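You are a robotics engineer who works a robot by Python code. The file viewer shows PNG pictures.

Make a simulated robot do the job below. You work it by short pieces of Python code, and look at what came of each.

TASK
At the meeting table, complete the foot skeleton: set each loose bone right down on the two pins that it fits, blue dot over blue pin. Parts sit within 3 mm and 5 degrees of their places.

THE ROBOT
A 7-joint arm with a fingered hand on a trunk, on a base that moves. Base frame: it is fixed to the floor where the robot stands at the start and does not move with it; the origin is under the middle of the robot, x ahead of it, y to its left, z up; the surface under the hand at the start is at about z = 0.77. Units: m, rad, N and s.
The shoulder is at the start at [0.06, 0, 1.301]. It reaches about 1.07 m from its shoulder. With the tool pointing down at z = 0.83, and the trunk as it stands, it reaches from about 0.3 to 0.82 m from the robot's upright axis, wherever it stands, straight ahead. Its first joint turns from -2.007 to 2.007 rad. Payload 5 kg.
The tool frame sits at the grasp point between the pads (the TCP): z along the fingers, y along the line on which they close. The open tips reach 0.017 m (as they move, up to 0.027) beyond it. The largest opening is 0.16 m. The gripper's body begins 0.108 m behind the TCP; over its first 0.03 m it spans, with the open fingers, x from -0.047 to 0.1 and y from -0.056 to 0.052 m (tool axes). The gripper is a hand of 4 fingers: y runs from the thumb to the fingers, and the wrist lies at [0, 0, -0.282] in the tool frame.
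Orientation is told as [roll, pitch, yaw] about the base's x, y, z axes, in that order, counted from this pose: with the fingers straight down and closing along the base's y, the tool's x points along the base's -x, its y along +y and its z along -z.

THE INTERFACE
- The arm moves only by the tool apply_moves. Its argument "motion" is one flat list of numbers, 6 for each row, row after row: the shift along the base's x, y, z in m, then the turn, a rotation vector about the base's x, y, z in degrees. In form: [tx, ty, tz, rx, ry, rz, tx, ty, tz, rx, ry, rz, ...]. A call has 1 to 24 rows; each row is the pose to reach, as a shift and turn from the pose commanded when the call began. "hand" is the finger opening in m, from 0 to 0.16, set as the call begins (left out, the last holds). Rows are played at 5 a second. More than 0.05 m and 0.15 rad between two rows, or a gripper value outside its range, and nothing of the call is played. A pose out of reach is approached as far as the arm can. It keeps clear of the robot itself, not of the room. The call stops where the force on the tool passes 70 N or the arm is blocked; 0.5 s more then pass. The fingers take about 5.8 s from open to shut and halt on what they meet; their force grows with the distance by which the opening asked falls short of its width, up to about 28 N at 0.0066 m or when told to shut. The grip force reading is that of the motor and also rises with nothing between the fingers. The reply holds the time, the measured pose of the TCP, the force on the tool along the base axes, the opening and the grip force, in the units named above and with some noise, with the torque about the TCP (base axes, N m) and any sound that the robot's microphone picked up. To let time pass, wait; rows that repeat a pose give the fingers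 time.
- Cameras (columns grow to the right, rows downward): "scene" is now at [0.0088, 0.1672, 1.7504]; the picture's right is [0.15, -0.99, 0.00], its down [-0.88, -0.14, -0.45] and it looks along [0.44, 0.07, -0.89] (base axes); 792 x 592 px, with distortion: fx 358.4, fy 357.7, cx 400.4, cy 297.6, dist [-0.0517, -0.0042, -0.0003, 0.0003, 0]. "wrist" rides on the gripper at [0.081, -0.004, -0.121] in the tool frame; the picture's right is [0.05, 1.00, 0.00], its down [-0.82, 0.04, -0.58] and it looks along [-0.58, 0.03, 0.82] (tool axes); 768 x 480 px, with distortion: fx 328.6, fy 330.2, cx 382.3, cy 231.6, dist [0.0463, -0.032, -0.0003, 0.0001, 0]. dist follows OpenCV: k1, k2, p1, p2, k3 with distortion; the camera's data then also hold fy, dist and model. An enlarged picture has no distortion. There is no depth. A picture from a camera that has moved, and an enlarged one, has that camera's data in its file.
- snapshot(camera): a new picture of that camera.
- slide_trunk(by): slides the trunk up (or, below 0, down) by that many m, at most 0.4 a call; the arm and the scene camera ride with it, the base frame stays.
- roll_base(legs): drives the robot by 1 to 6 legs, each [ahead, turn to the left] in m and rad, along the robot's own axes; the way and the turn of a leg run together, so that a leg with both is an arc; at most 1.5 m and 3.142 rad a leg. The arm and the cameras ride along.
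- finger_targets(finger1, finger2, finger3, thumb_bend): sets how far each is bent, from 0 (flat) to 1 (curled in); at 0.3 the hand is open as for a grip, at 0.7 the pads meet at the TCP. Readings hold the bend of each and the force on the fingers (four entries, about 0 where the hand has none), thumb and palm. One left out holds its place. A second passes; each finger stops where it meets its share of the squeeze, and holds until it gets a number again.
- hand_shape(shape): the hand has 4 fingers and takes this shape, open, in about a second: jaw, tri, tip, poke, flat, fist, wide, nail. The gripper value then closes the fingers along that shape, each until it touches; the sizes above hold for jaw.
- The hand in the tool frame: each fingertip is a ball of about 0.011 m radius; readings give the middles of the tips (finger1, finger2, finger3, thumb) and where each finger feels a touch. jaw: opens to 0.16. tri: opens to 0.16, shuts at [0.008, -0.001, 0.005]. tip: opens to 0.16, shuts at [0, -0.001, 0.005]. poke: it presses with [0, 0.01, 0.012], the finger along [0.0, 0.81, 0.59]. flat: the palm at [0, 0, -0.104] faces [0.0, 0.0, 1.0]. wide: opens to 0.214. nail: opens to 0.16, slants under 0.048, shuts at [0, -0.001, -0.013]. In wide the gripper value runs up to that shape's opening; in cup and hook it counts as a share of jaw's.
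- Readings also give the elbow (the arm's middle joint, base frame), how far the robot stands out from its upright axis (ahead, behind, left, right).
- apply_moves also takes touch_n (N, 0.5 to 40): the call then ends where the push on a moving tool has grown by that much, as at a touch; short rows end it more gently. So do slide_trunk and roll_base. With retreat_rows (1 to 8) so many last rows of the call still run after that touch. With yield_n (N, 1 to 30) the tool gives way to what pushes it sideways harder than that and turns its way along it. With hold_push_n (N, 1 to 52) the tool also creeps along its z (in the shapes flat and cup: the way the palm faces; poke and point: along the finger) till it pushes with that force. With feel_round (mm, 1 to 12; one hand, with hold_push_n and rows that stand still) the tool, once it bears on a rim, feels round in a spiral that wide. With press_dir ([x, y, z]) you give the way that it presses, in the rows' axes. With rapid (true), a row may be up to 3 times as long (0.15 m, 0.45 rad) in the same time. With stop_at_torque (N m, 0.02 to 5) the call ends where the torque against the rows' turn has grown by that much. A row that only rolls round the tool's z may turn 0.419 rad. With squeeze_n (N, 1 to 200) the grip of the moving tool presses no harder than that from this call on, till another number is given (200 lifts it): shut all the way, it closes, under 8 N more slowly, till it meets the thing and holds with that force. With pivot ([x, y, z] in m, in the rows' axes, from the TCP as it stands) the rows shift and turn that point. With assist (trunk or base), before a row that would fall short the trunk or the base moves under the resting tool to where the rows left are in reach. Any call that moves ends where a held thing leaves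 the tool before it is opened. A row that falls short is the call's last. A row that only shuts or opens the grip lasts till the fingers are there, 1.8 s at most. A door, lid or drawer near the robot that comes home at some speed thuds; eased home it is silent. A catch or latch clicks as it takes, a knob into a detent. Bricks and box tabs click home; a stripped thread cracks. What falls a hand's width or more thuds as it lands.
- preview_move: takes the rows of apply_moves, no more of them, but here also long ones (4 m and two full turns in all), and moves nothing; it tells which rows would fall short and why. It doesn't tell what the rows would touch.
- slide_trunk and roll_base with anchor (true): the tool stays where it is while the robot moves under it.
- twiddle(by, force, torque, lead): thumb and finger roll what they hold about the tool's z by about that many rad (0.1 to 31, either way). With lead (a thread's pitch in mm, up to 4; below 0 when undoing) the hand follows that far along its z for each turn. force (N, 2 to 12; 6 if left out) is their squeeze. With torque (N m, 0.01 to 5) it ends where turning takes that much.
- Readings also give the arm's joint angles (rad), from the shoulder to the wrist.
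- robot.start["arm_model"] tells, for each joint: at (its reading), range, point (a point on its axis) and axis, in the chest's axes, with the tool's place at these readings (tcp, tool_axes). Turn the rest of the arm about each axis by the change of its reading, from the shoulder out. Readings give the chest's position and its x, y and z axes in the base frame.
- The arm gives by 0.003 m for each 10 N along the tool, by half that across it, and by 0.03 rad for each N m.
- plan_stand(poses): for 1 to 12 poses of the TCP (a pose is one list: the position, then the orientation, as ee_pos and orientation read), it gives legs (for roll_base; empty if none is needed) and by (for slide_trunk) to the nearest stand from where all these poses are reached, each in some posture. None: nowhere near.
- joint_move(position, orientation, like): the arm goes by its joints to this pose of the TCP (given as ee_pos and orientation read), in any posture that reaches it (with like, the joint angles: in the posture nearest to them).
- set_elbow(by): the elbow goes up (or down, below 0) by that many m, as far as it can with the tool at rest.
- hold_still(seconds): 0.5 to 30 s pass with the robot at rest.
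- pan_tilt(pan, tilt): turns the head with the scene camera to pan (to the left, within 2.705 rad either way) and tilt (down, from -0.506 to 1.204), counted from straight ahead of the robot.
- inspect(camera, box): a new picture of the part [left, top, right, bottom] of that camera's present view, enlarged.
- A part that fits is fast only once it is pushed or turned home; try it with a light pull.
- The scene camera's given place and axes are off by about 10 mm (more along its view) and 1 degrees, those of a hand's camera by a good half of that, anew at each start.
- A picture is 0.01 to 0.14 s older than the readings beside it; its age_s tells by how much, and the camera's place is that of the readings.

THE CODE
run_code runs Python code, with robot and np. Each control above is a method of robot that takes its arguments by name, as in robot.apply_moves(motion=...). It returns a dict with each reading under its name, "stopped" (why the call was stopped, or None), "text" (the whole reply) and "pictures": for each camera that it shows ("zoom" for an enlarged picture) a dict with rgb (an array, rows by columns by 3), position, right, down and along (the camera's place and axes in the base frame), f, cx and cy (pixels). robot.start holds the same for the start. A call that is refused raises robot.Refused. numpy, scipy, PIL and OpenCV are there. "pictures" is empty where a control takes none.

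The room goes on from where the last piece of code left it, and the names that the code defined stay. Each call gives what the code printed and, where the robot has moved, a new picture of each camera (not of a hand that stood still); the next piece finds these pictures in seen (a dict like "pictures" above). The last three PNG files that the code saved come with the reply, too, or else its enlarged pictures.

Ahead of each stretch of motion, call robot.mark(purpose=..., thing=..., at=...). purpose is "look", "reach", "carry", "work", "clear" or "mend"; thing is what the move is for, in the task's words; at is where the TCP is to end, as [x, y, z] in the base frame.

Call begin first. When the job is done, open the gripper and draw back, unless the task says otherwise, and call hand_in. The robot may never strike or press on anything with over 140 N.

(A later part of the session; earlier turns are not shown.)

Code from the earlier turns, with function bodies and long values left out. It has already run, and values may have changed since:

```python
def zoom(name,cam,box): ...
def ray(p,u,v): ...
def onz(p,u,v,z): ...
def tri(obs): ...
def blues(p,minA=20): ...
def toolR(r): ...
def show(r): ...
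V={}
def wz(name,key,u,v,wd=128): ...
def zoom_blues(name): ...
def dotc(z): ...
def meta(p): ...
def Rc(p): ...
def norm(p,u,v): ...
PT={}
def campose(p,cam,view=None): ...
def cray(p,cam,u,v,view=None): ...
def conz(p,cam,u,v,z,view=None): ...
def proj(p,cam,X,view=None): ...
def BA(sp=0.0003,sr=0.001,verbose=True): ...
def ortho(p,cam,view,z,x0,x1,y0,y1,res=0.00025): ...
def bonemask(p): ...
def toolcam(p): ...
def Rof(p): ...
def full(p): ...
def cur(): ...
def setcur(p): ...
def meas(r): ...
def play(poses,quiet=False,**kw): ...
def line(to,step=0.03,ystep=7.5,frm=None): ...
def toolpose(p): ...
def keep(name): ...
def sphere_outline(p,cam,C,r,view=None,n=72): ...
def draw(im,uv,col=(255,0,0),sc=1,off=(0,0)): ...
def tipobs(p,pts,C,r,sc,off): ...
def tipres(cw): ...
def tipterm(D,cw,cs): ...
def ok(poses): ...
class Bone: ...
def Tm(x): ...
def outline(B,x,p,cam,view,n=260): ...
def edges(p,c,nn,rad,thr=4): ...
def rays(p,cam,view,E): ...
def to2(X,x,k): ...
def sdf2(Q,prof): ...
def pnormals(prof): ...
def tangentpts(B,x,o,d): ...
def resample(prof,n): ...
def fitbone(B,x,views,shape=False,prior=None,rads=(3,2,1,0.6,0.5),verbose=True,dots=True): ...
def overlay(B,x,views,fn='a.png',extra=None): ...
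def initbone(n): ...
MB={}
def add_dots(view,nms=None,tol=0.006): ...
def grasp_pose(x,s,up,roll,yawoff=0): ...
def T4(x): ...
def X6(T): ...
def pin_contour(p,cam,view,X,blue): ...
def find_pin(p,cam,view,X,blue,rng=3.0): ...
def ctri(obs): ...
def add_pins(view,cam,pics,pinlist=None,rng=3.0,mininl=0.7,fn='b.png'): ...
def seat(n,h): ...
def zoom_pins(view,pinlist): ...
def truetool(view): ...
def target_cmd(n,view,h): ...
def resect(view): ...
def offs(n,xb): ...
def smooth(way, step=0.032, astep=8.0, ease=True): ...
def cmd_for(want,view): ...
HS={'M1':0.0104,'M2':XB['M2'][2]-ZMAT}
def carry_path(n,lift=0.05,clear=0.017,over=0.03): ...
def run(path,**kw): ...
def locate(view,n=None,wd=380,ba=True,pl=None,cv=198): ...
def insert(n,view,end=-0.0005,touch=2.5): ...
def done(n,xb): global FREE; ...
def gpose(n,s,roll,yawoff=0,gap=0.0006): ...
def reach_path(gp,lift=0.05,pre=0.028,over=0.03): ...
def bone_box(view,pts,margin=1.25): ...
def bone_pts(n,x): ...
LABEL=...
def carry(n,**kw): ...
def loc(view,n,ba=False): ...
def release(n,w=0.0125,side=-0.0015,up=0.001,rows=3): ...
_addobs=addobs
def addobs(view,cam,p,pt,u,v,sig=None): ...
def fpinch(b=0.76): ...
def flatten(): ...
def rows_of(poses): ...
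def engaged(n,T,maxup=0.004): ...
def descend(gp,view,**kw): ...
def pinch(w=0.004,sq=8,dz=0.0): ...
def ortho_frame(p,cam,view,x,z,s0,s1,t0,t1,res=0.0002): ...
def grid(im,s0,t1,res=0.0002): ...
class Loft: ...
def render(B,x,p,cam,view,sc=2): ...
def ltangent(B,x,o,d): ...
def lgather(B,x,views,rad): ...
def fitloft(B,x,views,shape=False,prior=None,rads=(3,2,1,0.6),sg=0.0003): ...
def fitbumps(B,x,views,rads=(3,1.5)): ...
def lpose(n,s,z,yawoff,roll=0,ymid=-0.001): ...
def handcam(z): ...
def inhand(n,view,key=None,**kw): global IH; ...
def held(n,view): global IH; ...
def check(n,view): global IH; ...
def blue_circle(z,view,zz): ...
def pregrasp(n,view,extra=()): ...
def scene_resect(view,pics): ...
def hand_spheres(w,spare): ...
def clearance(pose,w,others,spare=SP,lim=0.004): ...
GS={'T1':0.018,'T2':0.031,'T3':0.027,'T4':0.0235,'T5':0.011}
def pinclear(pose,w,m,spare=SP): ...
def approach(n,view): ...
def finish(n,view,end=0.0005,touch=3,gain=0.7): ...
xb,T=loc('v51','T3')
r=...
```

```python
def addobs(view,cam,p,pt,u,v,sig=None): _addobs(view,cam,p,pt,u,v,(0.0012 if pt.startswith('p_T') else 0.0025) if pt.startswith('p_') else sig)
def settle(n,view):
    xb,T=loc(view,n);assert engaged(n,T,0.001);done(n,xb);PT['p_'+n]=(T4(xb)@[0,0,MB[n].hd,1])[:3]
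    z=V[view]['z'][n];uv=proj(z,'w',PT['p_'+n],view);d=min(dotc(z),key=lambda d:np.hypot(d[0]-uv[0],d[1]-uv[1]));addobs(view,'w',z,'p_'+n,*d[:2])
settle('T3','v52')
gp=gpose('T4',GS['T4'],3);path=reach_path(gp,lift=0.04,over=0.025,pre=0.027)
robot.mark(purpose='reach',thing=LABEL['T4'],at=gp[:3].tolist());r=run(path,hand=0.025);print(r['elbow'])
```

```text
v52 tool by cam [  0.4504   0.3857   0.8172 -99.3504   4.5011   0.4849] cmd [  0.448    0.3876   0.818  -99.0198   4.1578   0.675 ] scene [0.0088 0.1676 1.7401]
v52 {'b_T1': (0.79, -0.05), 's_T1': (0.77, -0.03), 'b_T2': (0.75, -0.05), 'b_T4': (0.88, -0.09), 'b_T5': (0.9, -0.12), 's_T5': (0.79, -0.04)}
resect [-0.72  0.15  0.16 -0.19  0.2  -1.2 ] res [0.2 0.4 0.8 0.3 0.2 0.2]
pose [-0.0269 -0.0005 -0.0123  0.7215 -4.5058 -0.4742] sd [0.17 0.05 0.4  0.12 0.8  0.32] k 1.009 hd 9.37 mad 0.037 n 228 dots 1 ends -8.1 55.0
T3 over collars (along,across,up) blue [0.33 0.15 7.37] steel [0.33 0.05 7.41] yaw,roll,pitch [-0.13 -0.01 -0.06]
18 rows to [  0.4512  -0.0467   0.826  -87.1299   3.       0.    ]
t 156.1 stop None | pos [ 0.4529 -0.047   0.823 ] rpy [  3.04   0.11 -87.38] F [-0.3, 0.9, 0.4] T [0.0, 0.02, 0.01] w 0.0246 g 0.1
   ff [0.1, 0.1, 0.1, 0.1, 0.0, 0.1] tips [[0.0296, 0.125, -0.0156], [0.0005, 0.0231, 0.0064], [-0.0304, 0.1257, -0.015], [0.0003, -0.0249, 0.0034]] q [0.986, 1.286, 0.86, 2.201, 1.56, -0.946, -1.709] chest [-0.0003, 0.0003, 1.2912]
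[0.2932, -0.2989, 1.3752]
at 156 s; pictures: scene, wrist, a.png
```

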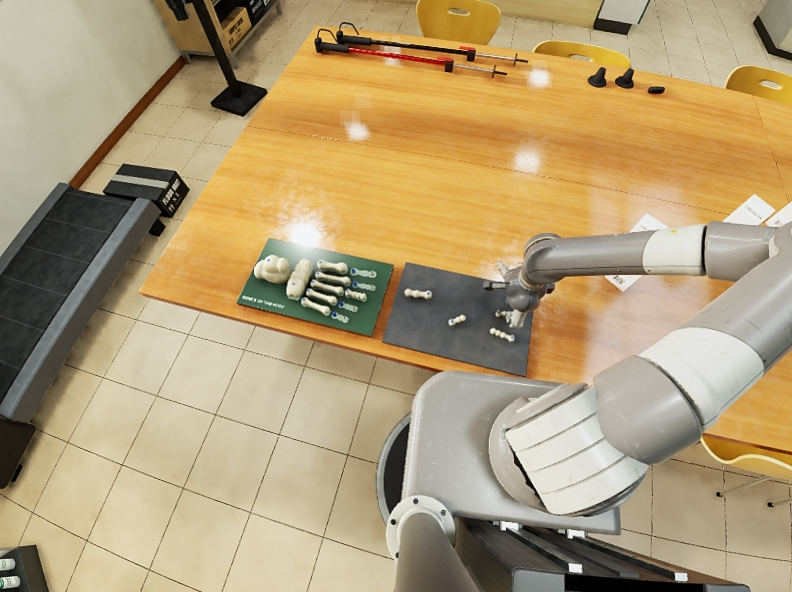

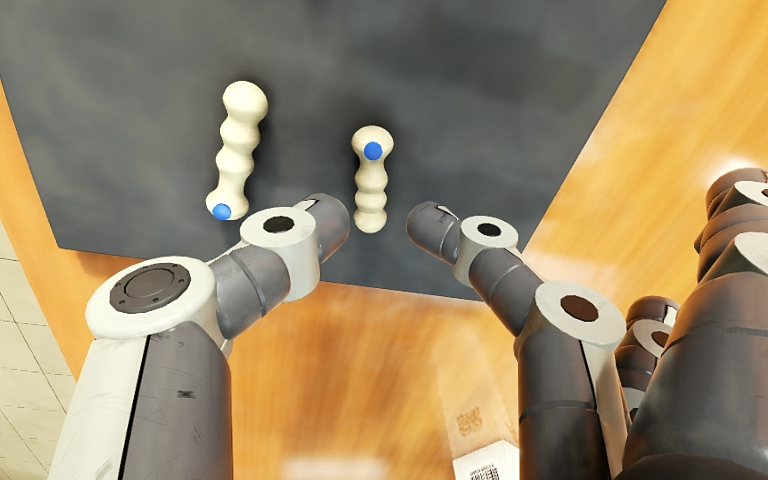

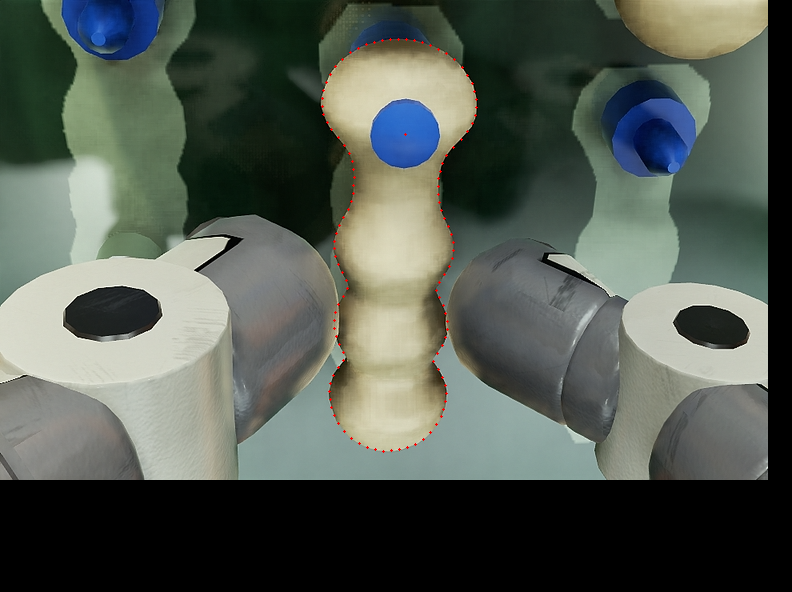

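```python
pregrasp('T4','v53',extra=[(V['v31']['z']['T4'],'w','v31')]);wz('v53','T2',238,150,260)
gp=gpose('T4',0.023,3,gap=0.0003);r=descend(gp,'v53')
if r['ee_pos'][2]<0.801: r=pinch(w=0.004,dz=0.0005 if r['finger forces'][4]>1.5 else 0)
```

```text
v53 tool by cam [  0.4533  -0.0468   0.8237 -87.4444   3.1609   0.131 ] cmd [  0.4512  -0.0467   0.826  -87.1299   3.       0.    ] scene [0.0088 0.1673 1.7404]
[('T4', np.float64(1.17)), ('T2', np.float64(1.33))]
chi2 327.9 dof 646
w [ 1.8919 -0.7616  5.7481 15.3138  1.2331  0.5067] +- [0.1717 0.3497 0.5042 0.6367 0.6371 0.5534]
s [-14.1904   1.6064  14.8398 -10.3312  -8.0286  27.5307] +- [1.9111 2.323  0.8947 2.5603 2.2006 1.4868]
pose [  0.4498  -0.0231   0.7866 -87.1158   0.0276  -0.0041] sd [0.04 0.07 0.08 0.09 0.19 0.14] k 1.024 hd 9.28 mad 0.051 n 685 dots 3 ends -8.3 49.3
HS 0.0066334327199467635
t 157.9 stop None | pos [ 0.4515 -0.046   0.8003] rpy [  2.75  -0.29 -86.86] F [0.6, -0.1, -0.5] T [0.0, 0.0, 0.01] w 0.0246 g 0.1
   ff [0.1, 0.2, 0.0, 0.0, 0.1, 0.0] tips [[0.0296, 0.125, -0.0156], [0.0005, 0.0231, 0.0064], [-0.0304, 0.1257, -0.015], [0.0003, -0.0249, 0.0034]] q [0.965, 1.339, 0.826, 2.173, 1.506, -0.951, -1.686] chest [-0.0003, 0.0004, 1.2907]
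t 159.6 stop None | pos [ 0.4514 -0.046   0.8007] rpy [  2.81  -0.11 -86.92] F [-0.5, -1.4, 0.3] T [0.02, 0.02, 0.01] w 0.007 g 4.8
   ff [0.1, 2.8, 0.1, 0.0, 2.5, 0.0] tips [[0.0298, 0.1081, -0.0022], [-0.0002, 0.0102, 0.0049], [-0.0301, 0.1143, -0.0061], [0.0002, -0.0145, 0.0023]] q [0.965, 1.337, 0.826, 2.173, 1.508, -0.951, -1.686] chest [-0.0004, 0.0003, 1.2907]
[None, [-0.0003, 0.0041, 0.0099], None, [-0.0006, -0.0059, 0.009]]
at 160 s; pictures: scene, wrist, b.png
```

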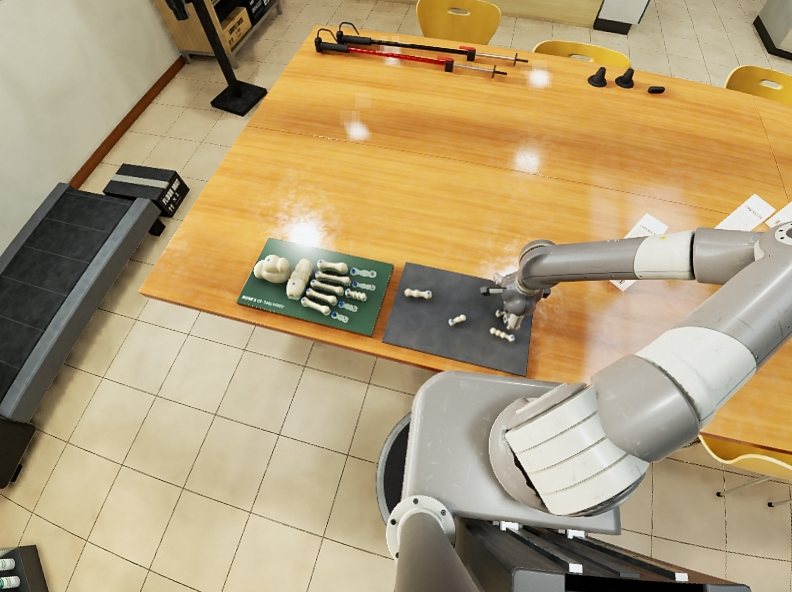

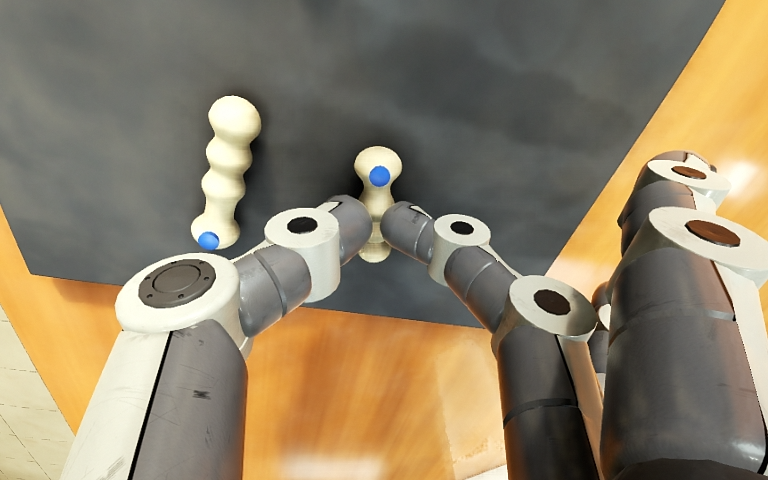

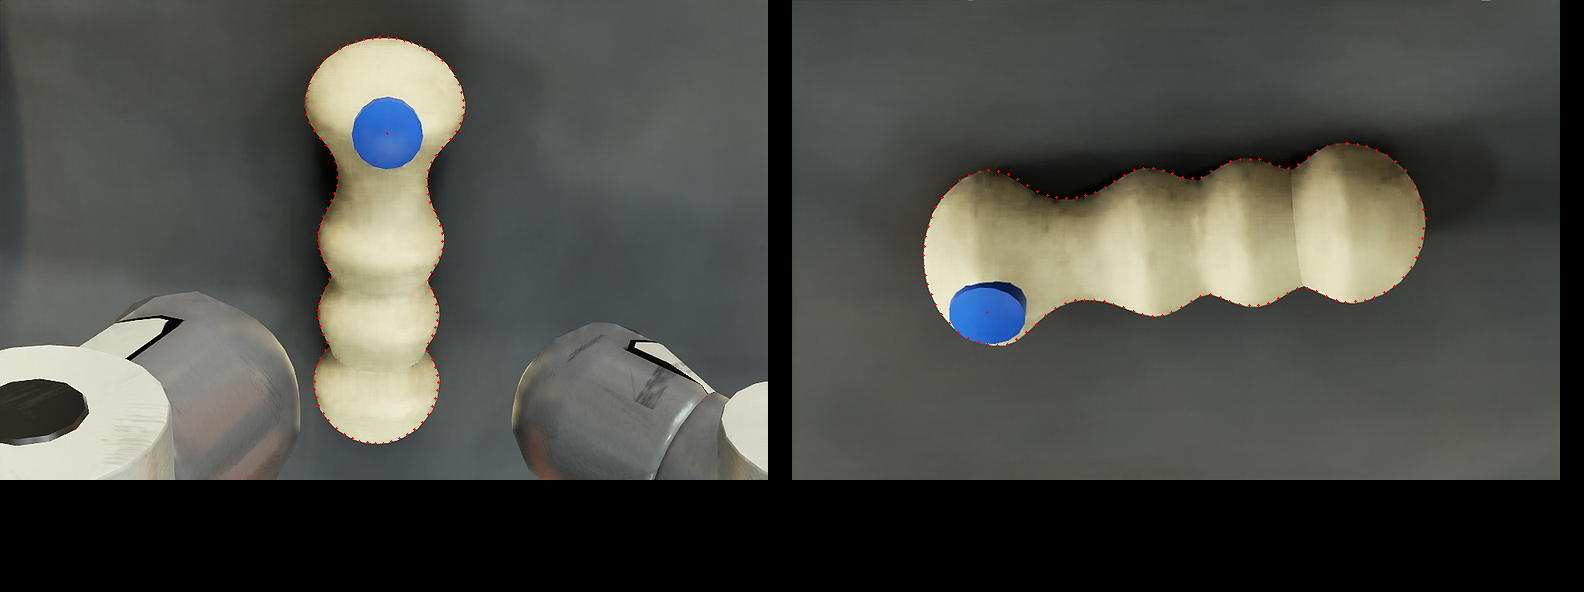

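```python
robot.mark(purpose='mend',thing=LABEL['T4'],at=(cur()[:3]-[0,0,0.002]).tolist())
r=play([cur()],hand=0.017)
t=cur()-[0,0,0.002,0,0,0];r=play(line(t,0.001),touch_n=2.5)
if r['stopped']: setcur(t+[0,0,0.0005,0,0,0])
r=pinch(w=0.004,dz=0.0005 if r['finger forces'][4]>2 else 0)
```

```text
t 160.9 stop None | pos [ 0.4514 -0.046   0.8005] rpy [  2.81  -0.11 -86.92] F [0.4, -0.4, 1.0] T [0.01, 0.0, -0.04] w 0.0175 g 0.1
   ff [0.1, 0.1, 0.0, 0.0, 0.1, 0.0] tips [[0.0308, 0.1179, -0.009], [0.0003, 0.0185, 0.0058], [-0.03, 0.1174, -0.0079], [0.0001, -0.021, 0.0045]] q [0.965, 1.337, 0.826, 2.173, 1.506, -0.951, -1.686] chest [-0.0003, 0.0003, 1.2907]
t 161.5 stop None | pos [ 0.4506 -0.0457  0.7988] rpy [  2.81  -0.11 -86.92] F [0.0, -0.1, 0.1] T [-0.01, 0.05, 0.05] w 0.0176 g 0.0
   ff [0.1, 0.0, 0.0, 0.0, 1.2, 0.0] tips [[0.0295, 0.1244, -0.0147], [0.0003, 0.0185, 0.0058], [-0.0298, 0.1196, -0.0108], [0.0001, -0.021, 0.0045]] q [0.963, 1.34, 0.822, 2.171, 1.504, -0.949, -1.686] chest [-0.0003, 0.0003, 1.2907]
t 162.6 stop None | pos [ 0.4506 -0.0458  0.7987] rpy [  2.81  -0.11 -86.92] F [-1.0, 0.3, 0.6] T [0.02, 0.06, 0.03] w 0.0077 g 4.8
   ff [0.0, 2.7, 0.1, 0.0, 4.1, 0.0] tips [[0.0301, 0.1147, -0.0072], [-0.0003, 0.0116, 0.0047], [-0.0299, 0.1174, -0.0084], [-0.0007, -0.0157, 0.0042]] q [0.963, 1.34, 0.822, 2.169, 1.504, -0.949, -1.686] chest [-0.0004, 0.0003, 1.2907]
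[None, [-0.0001, 0.0045, 0.0088], None, [0.0006, -0.0096, 0.011]]
at 163 s; pictures: scene, wrist
```

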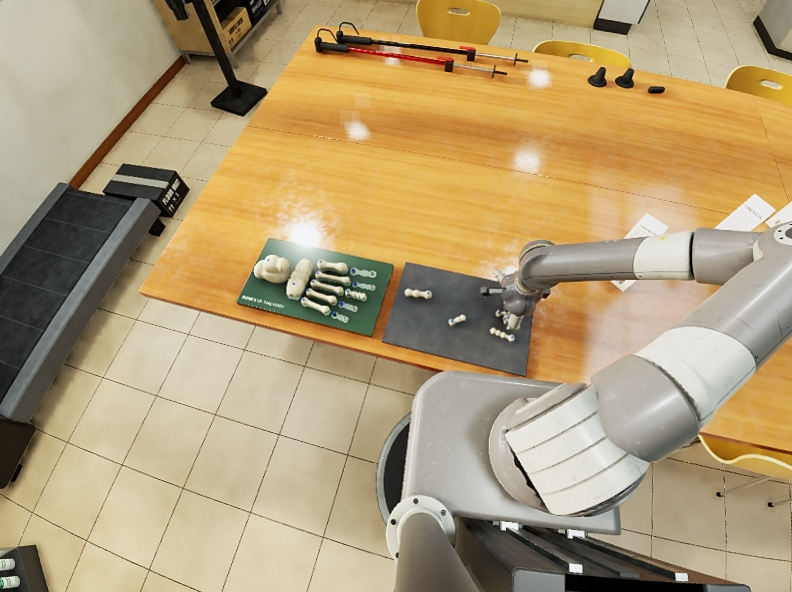

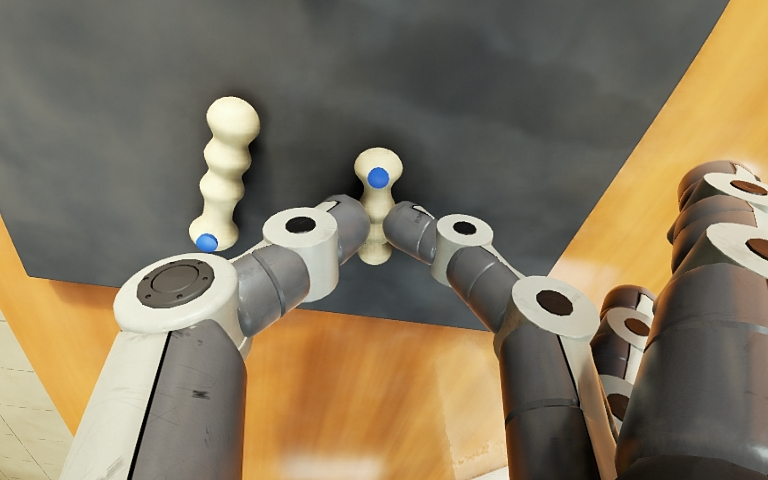

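```python
HS['T4']=0.007;held('T4','v54');r=carry('T4',lift=0.045,over=0.02)
```

```text
v54 tool by cam [  0.4502  -0.0465   0.7989 -86.933    2.7924  -0.2055] cmd [  0.4493  -0.0455   0.7987 -86.8113   2.8575  -0.0971] scene [0.0087 0.1672 1.7399]
pose [-0.0233 -0.0011 -0.0115  0.0838 -0.566   0.1764] sd [0.18 0.06 0.41 0.16 0.82 0.34] k 1.024 hd 9.28 mad 0.032 n 169 dots 1 ends -8.3 49.3
moved in grasp [ 0.1436 -1.2742  0.7514  0.2762  2.1995 -0.0159]
19 rows; hover [   0.416     0.4036    0.8334 -102.2382    0.5662   -0.1756] IH [-0.0233 -0.0011 -0.0115  0.0838 -0.566   0.1764]
t 166.9 stop None | pos [0.4179 0.4034 0.8326] rpy [   0.57    0.   -101.99] F [-0.2, 0.1, -1.1] T [-0.03, 0.01, 0.0] w 0.0065 g 4.9
   ff [0.0, 3.3, 0.0, 0.0, 3.0, 0.0] tips [[0.0299, 0.1082, -0.0018], [-0.0004, 0.0128, 0.0057], [-0.0293, 0.1077, -0.0021], [0.0001, -0.0153, 0.0031]] q [-0.086, 1.45, 1.026, 1.731, 1.934, -1.197, -0.827] chest [0.0002, 0.0011, 1.2939]
at 167 s; pictures: scene, wrist, a.png
```

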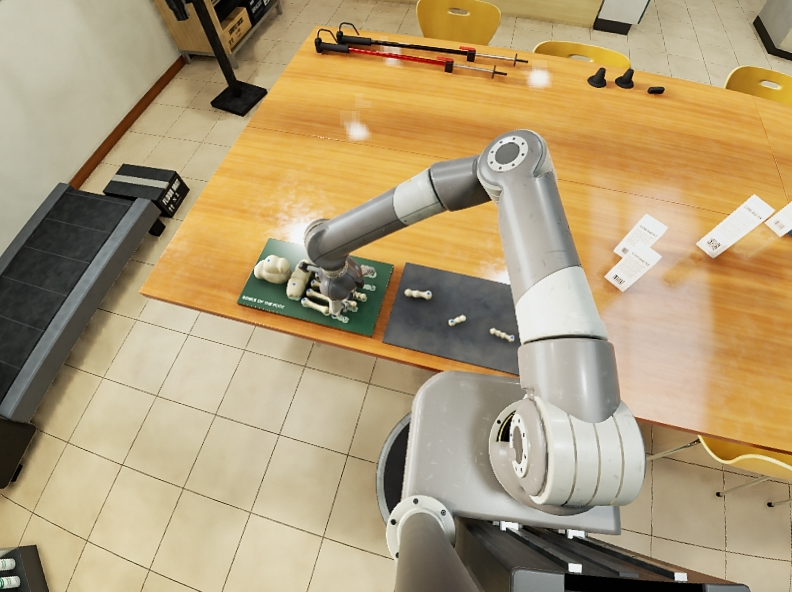

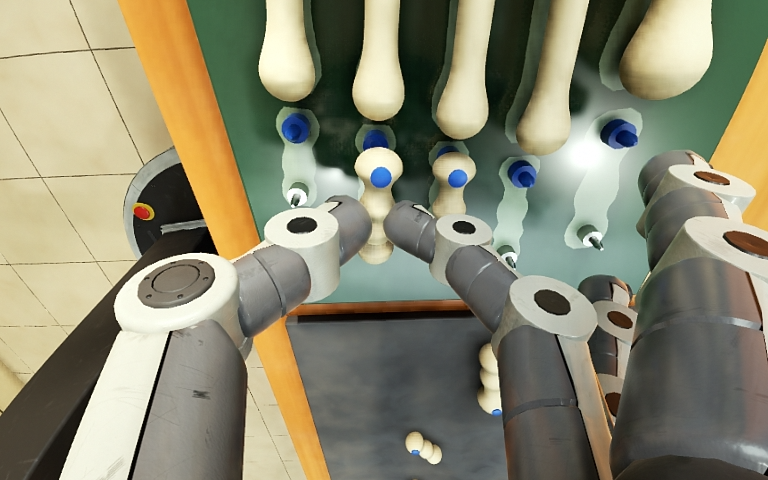

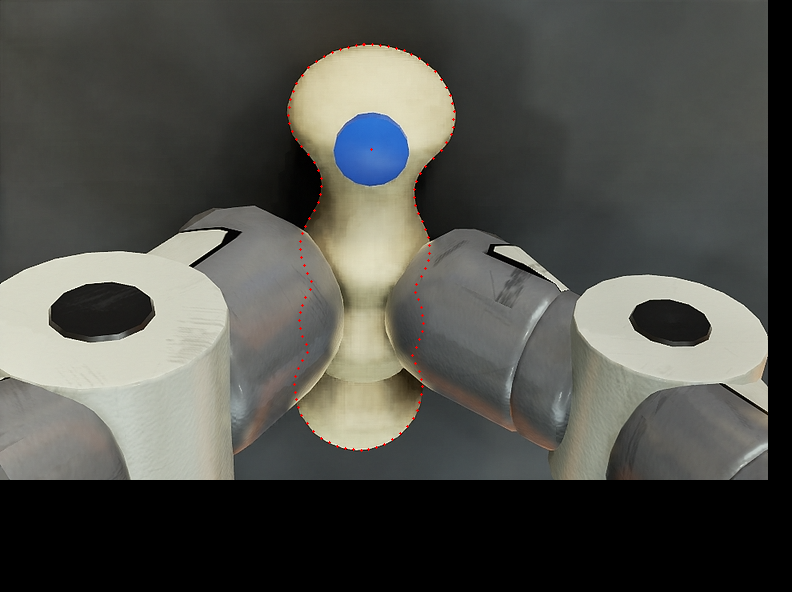

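```python
def approach(n,view,gain=0.75):
    t1=target_cmd(n,view,HS[n]+0.0118);c=cur();t1[:2]=c[:2]+(t1[:2]-c[:2])*gain;print('to',t1);assert np.linalg.norm(t1[:2]-c[:2])<0.005 and np.abs(t1[3:]-c[3:]).max()<7
    m_=(t1+c)/2;return play([m_,t1],touch_n=2.5)
xb,T=loc('v55','T4',True);r=approach('T4','v55')
```

```text
v55 tool by cam [   0.4169    0.4033    0.831  -102.0964    0.5155    0.0332] cmd [   0.416     0.4036    0.8334 -102.2382    0.5662   -0.1756] scene [0.0087 0.1678 1.7419]
v55 {'b_T1': (0.77, -0.1), 's_T1': (0.85, -0.02), 'b_T2': (0.85, -0.09), 'b_T5': (0.98, -0.1), 's_T5': (0.85, -0.04)}
   p_T3 area ratio 1.17
chi2 334.7 dof 658
w [ 1.8873 -0.7304  5.7271 15.4225  1.2773  0.5862] +- [0.171  0.349  0.5029 0.6334 0.6338 0.5523]
s [-14.3116   1.6243  14.8105 -10.3176  -7.931   27.5114] +- [1.9094 2.316  0.893  2.5547 2.1994 1.4863]
pose [-0.0233 -0.0009 -0.012   0.1004 -5.6456 -0.067 ] sd [0.18 0.05 0.41 0.15 0.82 0.34] k 1.024 hd 9.28 mad 0.034 n 186 dots 1 ends -8.3 49.3
T4 over collars (along,across,up) blue [ 0.56  1.49 22.19] steel [ 0.56  1.55 22.25] yaw,roll,pitch [ 0.09 -5.08 -0.09]
to [   0.4141    0.4044    0.83   -102.3249    5.6481   -0.0734]
t 167.8 stop None | pos [0.4155 0.4037 0.8291] rpy [   5.73   -0.11 -102.44] F [0.0, 0.6, -0.1] T [0.03, -0.01, -0.01] w 0.0065 g 4.7
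   ff [0.0, 3.2, 0.1, 0.1, 2.9, 0.1] tips [[0.0299, 0.1082, -0.0018], [-0.0004, 0.0128, 0.0057], [-0.0293, 0.1077, -0.0021], [0.0001, -0.0153, 0.0031]] q [-0.14, 1.415, 0.983, 1.766, 1.85, -1.194, -0.698] chest [0.0002, 0.0011, 1.2939]
at 168 s; pictures: scene, wrist, a.png
```

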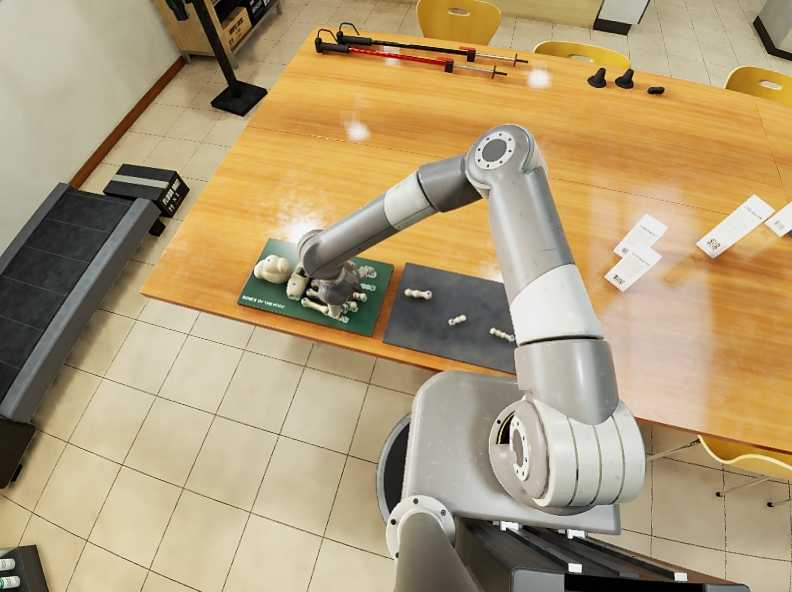

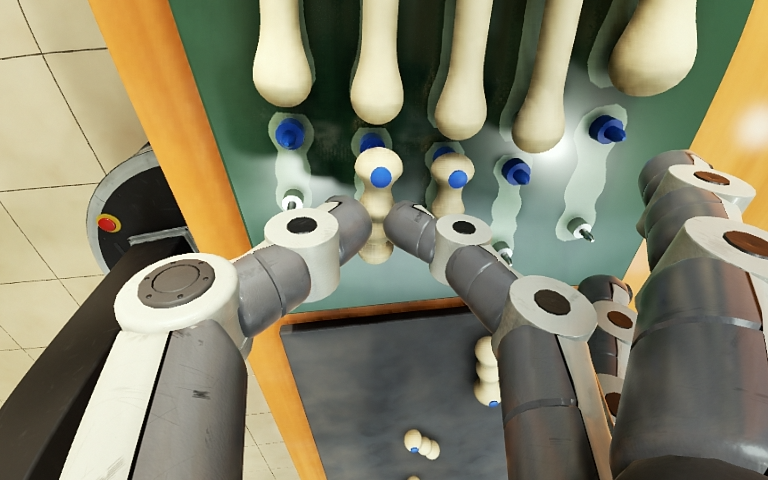

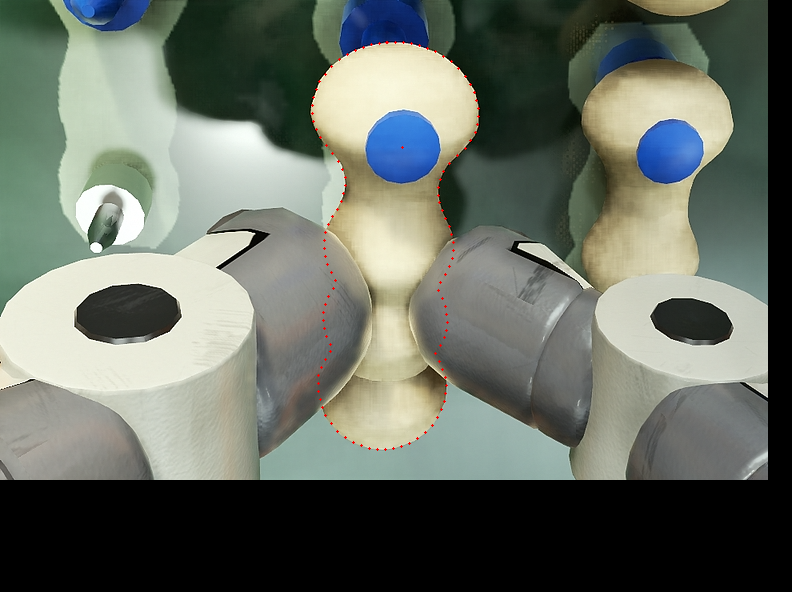

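```python
xb,T=loc('v56','T4');r=finish('T4','v56')
```

```text
v56 tool by cam [   0.4159    0.4029    0.8294 -102.4851    5.7279   -0.1316] cmd [   0.4141    0.4044    0.83   -102.3249    5.6481   -0.0734] scene [0.0087 0.1677 1.7419]
v56 {'b_T1': (0.77, -0.07), 's_T1': (0.85, -0.03), 'b_T2': (0.81, -0.05), 'b_T5': (0.88, -0.07), 's_T5': (0.71, -0.04)}
   p_T3 area ratio 1.18
resect [-0.26  0.61 -0.32  0.95  1.46  1.95] res [0.3 0.5 0.2 0.3 0.5 0.2]
pose [-0.0233 -0.0009 -0.012   0.0843 -5.6894 -0.0839] sd [0.18 0.06 0.42 0.16 0.82 0.34] k 1.024 hd 9.28 mad 0.034 n 182 dots 1 ends -8.3 49.3
T4 over collars (along,across,up) blue [ 0.    0.99 19.21] steel [ 0.    0.89 19.34] yaw,roll,pitch [-0.15 -0.06 -0.19]
t 169.5 stop None | pos [0.4152 0.404  0.8167] rpy [   5.67   -0.17 -102.44] F [-0.4, 0.5, 0.5] T [0.01, 0.0, 0.01] w 0.0064 g 5.0
   ff [0.0, 3.2, 0.0, 0.0, 3.2, 0.1] tips [[0.0299, 0.1082, -0.0018], [-0.0004, 0.0128, 0.0057], [-0.0293, 0.1077, -0.0021], [0.0001, -0.0153, 0.0031]] q [-0.148, 1.436, 0.969, 1.752, 1.831, -1.182, -0.698] chest [0.0003, 0.0009, 1.2939]
at 169 s; pictures: scene, wrist, a.png
```

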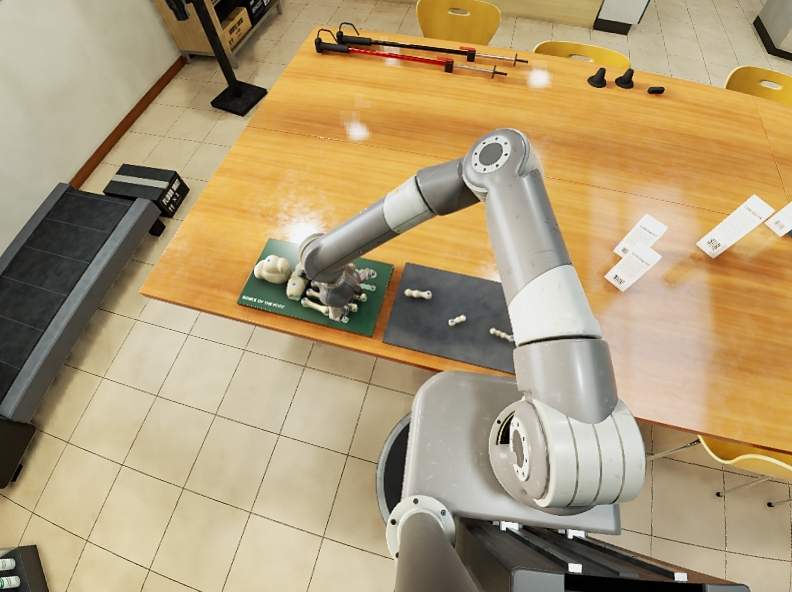

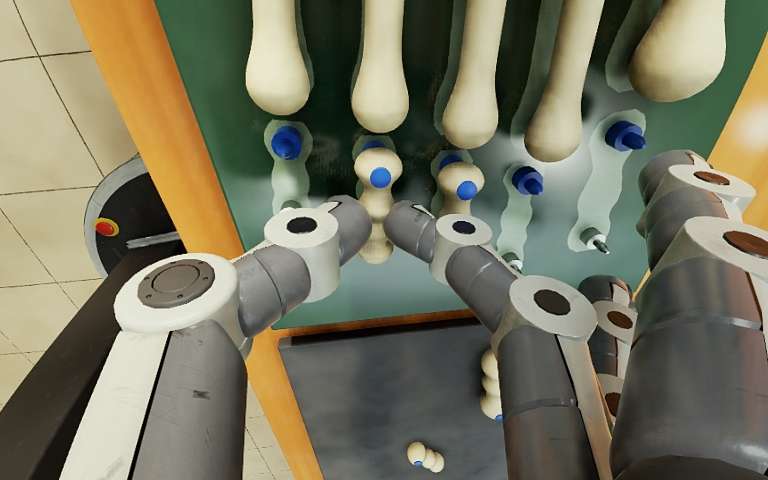

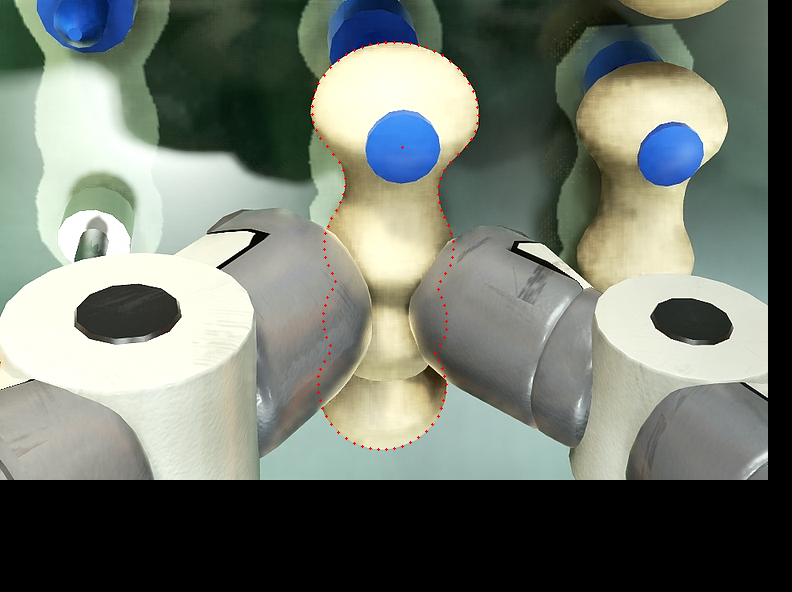

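```python
print(r.get('touch'));xb,T=loc('v57','T4')
if engaged('T4',T): r=release('T4',w=0.0145,side=0.0,up=0.0,rows=1)
```

```text
[None, [-0.0001, 0.0042, 0.0087], None, [0.0007, -0.0058, 0.008]]
v57 tool by cam [   0.4139    0.4046    0.816  -102.5335    5.7117   -0.1827] cmd [   0.4135    0.4045    0.8182 -102.218     5.6867    0.0586] scene [0.0088 0.1676 1.7419]
v57 {'b_T1': (0.77, -0.11), 's_T1': (0.83, -0.01), 'b_T2': (0.79, -0.08), 'b_T5': (0.92, -0.08)}
   p_T3 area ratio 1.2
resect [ 1.16 -1.13  1.26 -0.57 -0.65  0.09] res [0.5 0.8 0.5 0.3 1.1]
pose [-0.0233 -0.0011 -0.0118  0.3275 -5.9769  0.4627] sd [0.22 0.06 0.48 0.16 0.82 0.36] k 1.024 hd 9.28 mad 0.045 n 168 dots 1 ends -8.3 49.3
T4 over collars (along,across,up) blue [0.31 0.42 7.56] steel [0.31 0.41 7.41] yaw,roll,pitch [-0.01 -0.22  0.22]
t 170.8 stop None | pos [0.4154 0.404  0.8169] rpy [   5.79   -0.11 -102.44] F [0.3, 0.3, -0.7] T [-0.01, -0.01, 0.0] w 0.015 g 0.1
   ff [0.0, 0.1, 0.1, 0.0, 0.0, 0.1] tips [[0.0299, 0.1235, -0.013], [-0.0002, 0.0181, 0.0067], [-0.0301, 0.1219, -0.0133], [-0.0003, -0.0187, 0.0041]] q [-0.148, 1.435, 0.969, 1.752, 1.831, -1.182, -0.698] chest [0.0003, 0.001, 1.2939]
None
at 171 s; pictures: scene, wrist, a.png
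```

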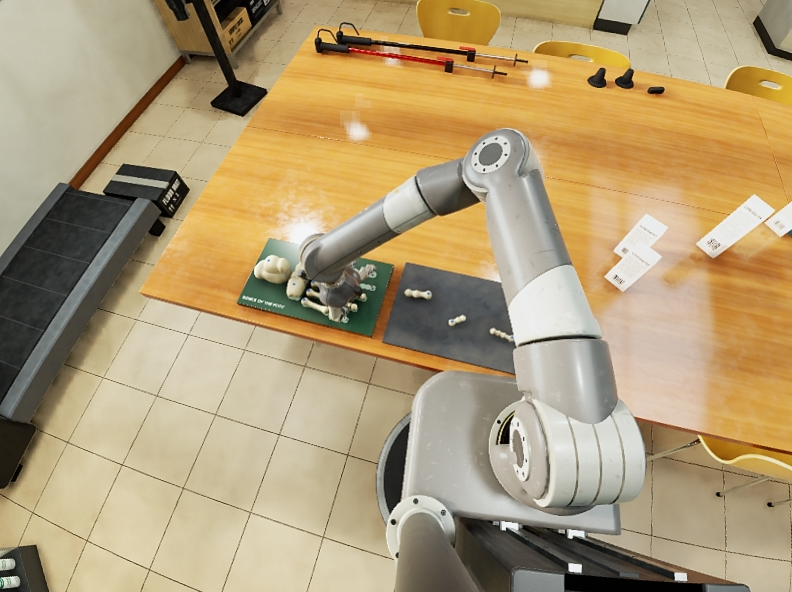

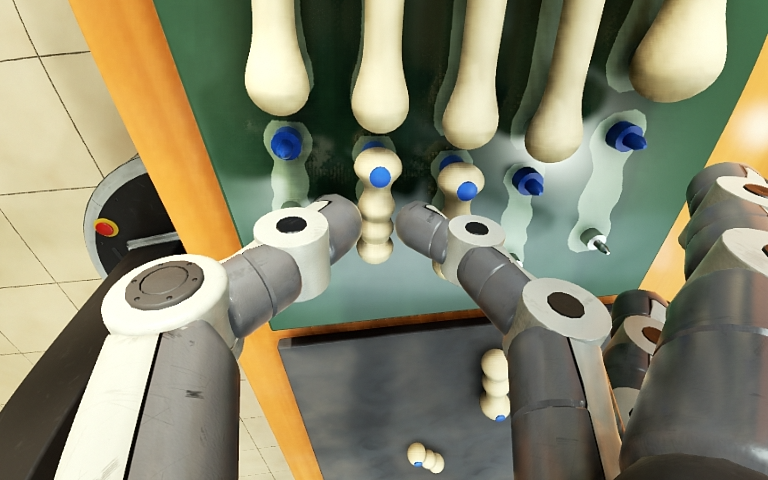

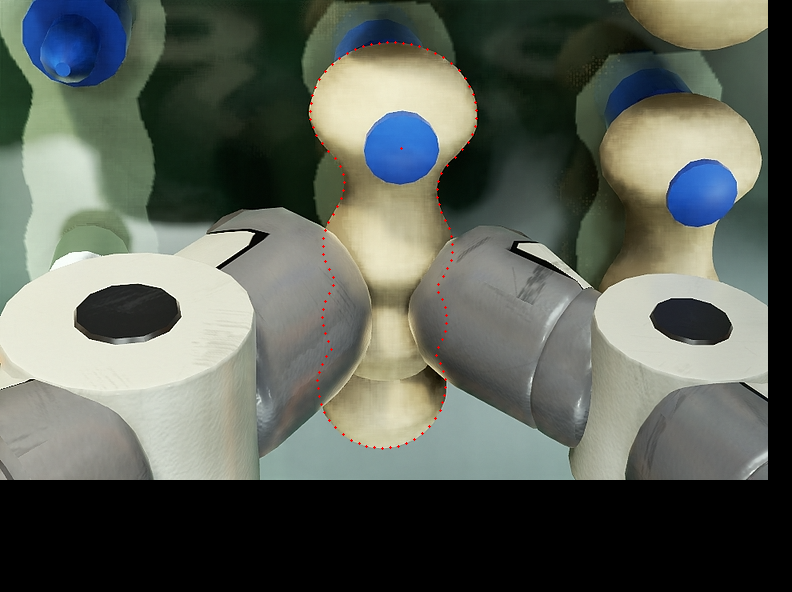

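```python
settle('T4','v58')
gp=gpose('T2',0.030,3,-180);path=reach_path(gp,lift=0.04,over=0.025,pre=0.027)
robot.mark(purpose='reach',thing=LABEL['T2'],at=gp[:3].tolist());r=run(path,hand=0.024);print(r['elbow'])
```

```text
v58 tool by cam [   0.414     0.4047    0.8163 -102.5439    5.7412   -0.1604] cmd [   0.4135    0.4045    0.8182 -102.218     5.6867    0.0586] scene [0.0088 0.1676 1.7419]
v58 {'b_T1': (0.79, -0.05), 's_T1': (0.88, 0.0), 'b_T2': (0.79, -0.05), 'b_T5': (0.9, -0.04)}
   p_T3 area ratio 1.21
resect [ 1.19 -1.27  0.47 -0.36 -0.45  0.12] res [0.4 0.8 0.4 0.2 1. ]
pose [-0.0233 -0.0012 -0.0121  0.3988 -5.6977  0.1281] sd [0.18 0.05 0.4  0.14 0.82 0.33] k 1.024 hd 9.28 mad 0.046 n 218 dots 1 ends -8.3 49.3
T4 over collars (along,across,up) blue [0.3  0.4  6.76] steel [0.3  0.41 6.82] yaw,roll,pitch [ 0.02  0.07 -0.09]
18 rows to [   0.3877   -0.0316    0.826  -107.1599    3.        0.    ]
t 174.8 stop None | pos [ 0.3892 -0.0332  0.8253] rpy [   2.69   -0.06 -106.97] F [0.5, -0.1, 0.0] T [-0.01, 0.01, 0.04] w 0.023 g 0.0
   ff [0.0, 0.0, 0.1, 0.0, 0.0, 0.0] tips [[0.0295, 0.1254, -0.015], [0.0006, 0.022, 0.0057], [-0.0305, 0.124, -0.0149], [0.0006, -0.0252, 0.003]] q [0.92, 1.201, 0.75, 2.367, 1.381, -0.878, -1.122] chest [0.0003, 0.0, 1.2921]
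[0.3067, -0.2773, 1.4018]
at 175 s; pictures: scene, wrist, a.png
```

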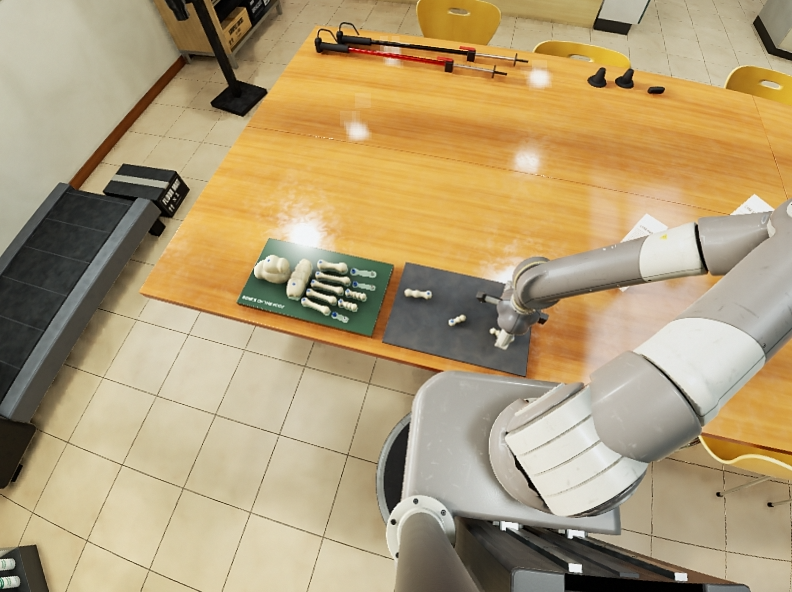

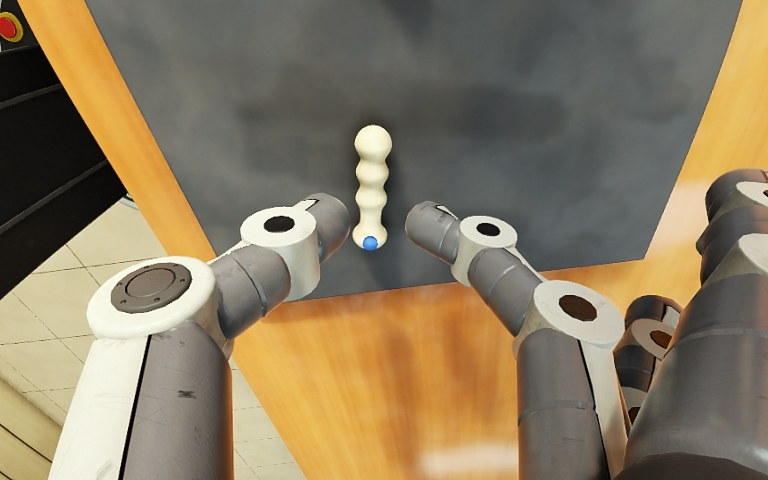

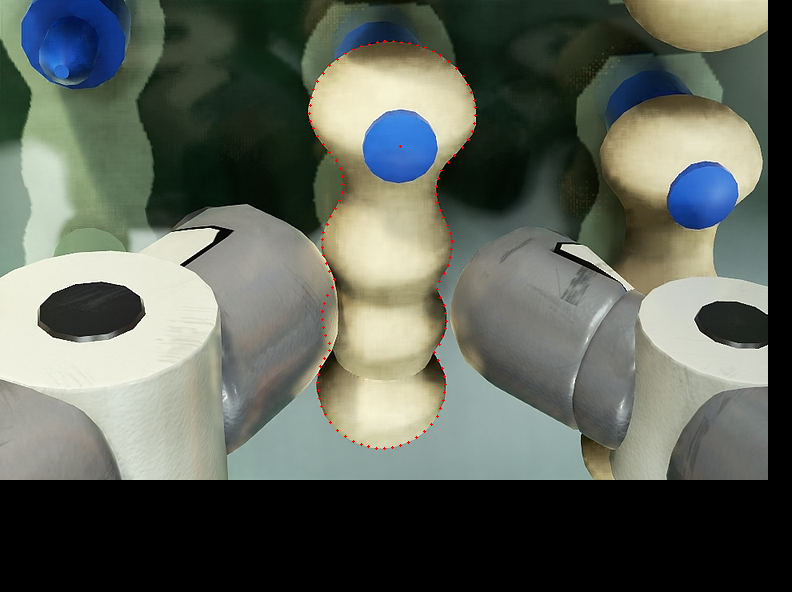

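```python
def to_mat(gp,view):
    r=descend(gp,view)
    if not r['stopped'] and r['finger forces'][4]<0.4 and r['ee_pos'][2]>gp[2]+0.001:
        t=cur()-[0,0,0.001,0,0,0];r=play([t],touch_n=2.5)
        if r['stopped']: setcur(t)
    return r
pregrasp('T2','v59',extra=[(V['v53']['z']['T2'],'w','v53')])
gp=gpose('T2',0.030,3,-180,gap=0.0002);r=to_mat(gp,'v59')
if r['ee_pos'][2]<0.801: r=pinch(w=0.003,dz=0.0005 if r['finger forces'][4]>1 else 0)
```

```text
v59 tool by cam [   0.3904   -0.0324    0.8251 -107.1236    2.7588    0.0105] cmd [   0.3877   -0.0316    0.826  -107.1599    3.        0.    ] scene [0.0088 0.1672 1.7413]
[('T2', np.float64(1.33))]
chi2 379.2 dof 694
w [ 1.8546 -0.7893  5.8962 15.5261  1.4363  0.5742] +- [0.168  0.3485 0.5023 0.6256 0.6238 0.5435]
s [-14.5227   1.556   15.0224 -10.4736  -7.7664  27.3362] +- [1.9053 2.3071 0.8871 2.5484 2.1965 1.4823]
pose [ 0.3787 -0.0599  0.7862 72.8384 -0.0068  0.0223] sd [0.04 0.1  0.09 0.06 0.19 0.14] k 0.997 hd 9.17 mad 0.061 n 754 dots 3 ends -8.2 61.1
HS 0.006176845886444071
t 177.1 stop stopped in row 6: the force on the tool changed by as much as was asked; the commanded pose now lies on the row's line, as far along as the tool got | pos [ 0.3876 -0.0314  0.8002] rpy [   3.44   -0.23 -107.14] F [0.7, -0.2, 1.1] T [-0.01, 0.01, -0.02] w 0.0231 g 0.1
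   ff [0.0, 0.1, 0.0, 0.0, 0.7, 0.0] tips [[0.0295, 0.1254, -0.015], [0.0006, 0.022, 0.0057], [-0.0305, 0.124, -0.0149], [-0.0001, -0.0238, 0.0039]] q [0.904, 1.274, 0.716, 2.34, 1.297, -0.911, -1.059] chest [0.0004, -0.0003, 1.2907]
t 178.8 stop None | pos [ 0.3876 -0.0314  0.8   ] rpy [   3.44   -0.23 -107.14] F [-0.2, 0.2, -0.3] T [-0.04, -0.01, 0.0] w 0.0044 g 7.8
   ff [0.1, 6.4, 0.0, 0.0, 6.5, 0.1] tips [[0.03, 0.1121, -0.0049], [0.0, 0.0117, 0.0059], [-0.0296, 0.1121, -0.0039], [0.0004, -0.0151, 0.0038]] q [0.906, 1.276, 0.716, 2.34, 1.295, -0.913, -1.059] chest [0.0005, -0.0003, 1.2907]
[None, [-0.0001, 0.0043, 0.0089], None, [0.0, -0.0051, 0.0076]]
at 179 s; pictures: scene, wrist, b.png
```

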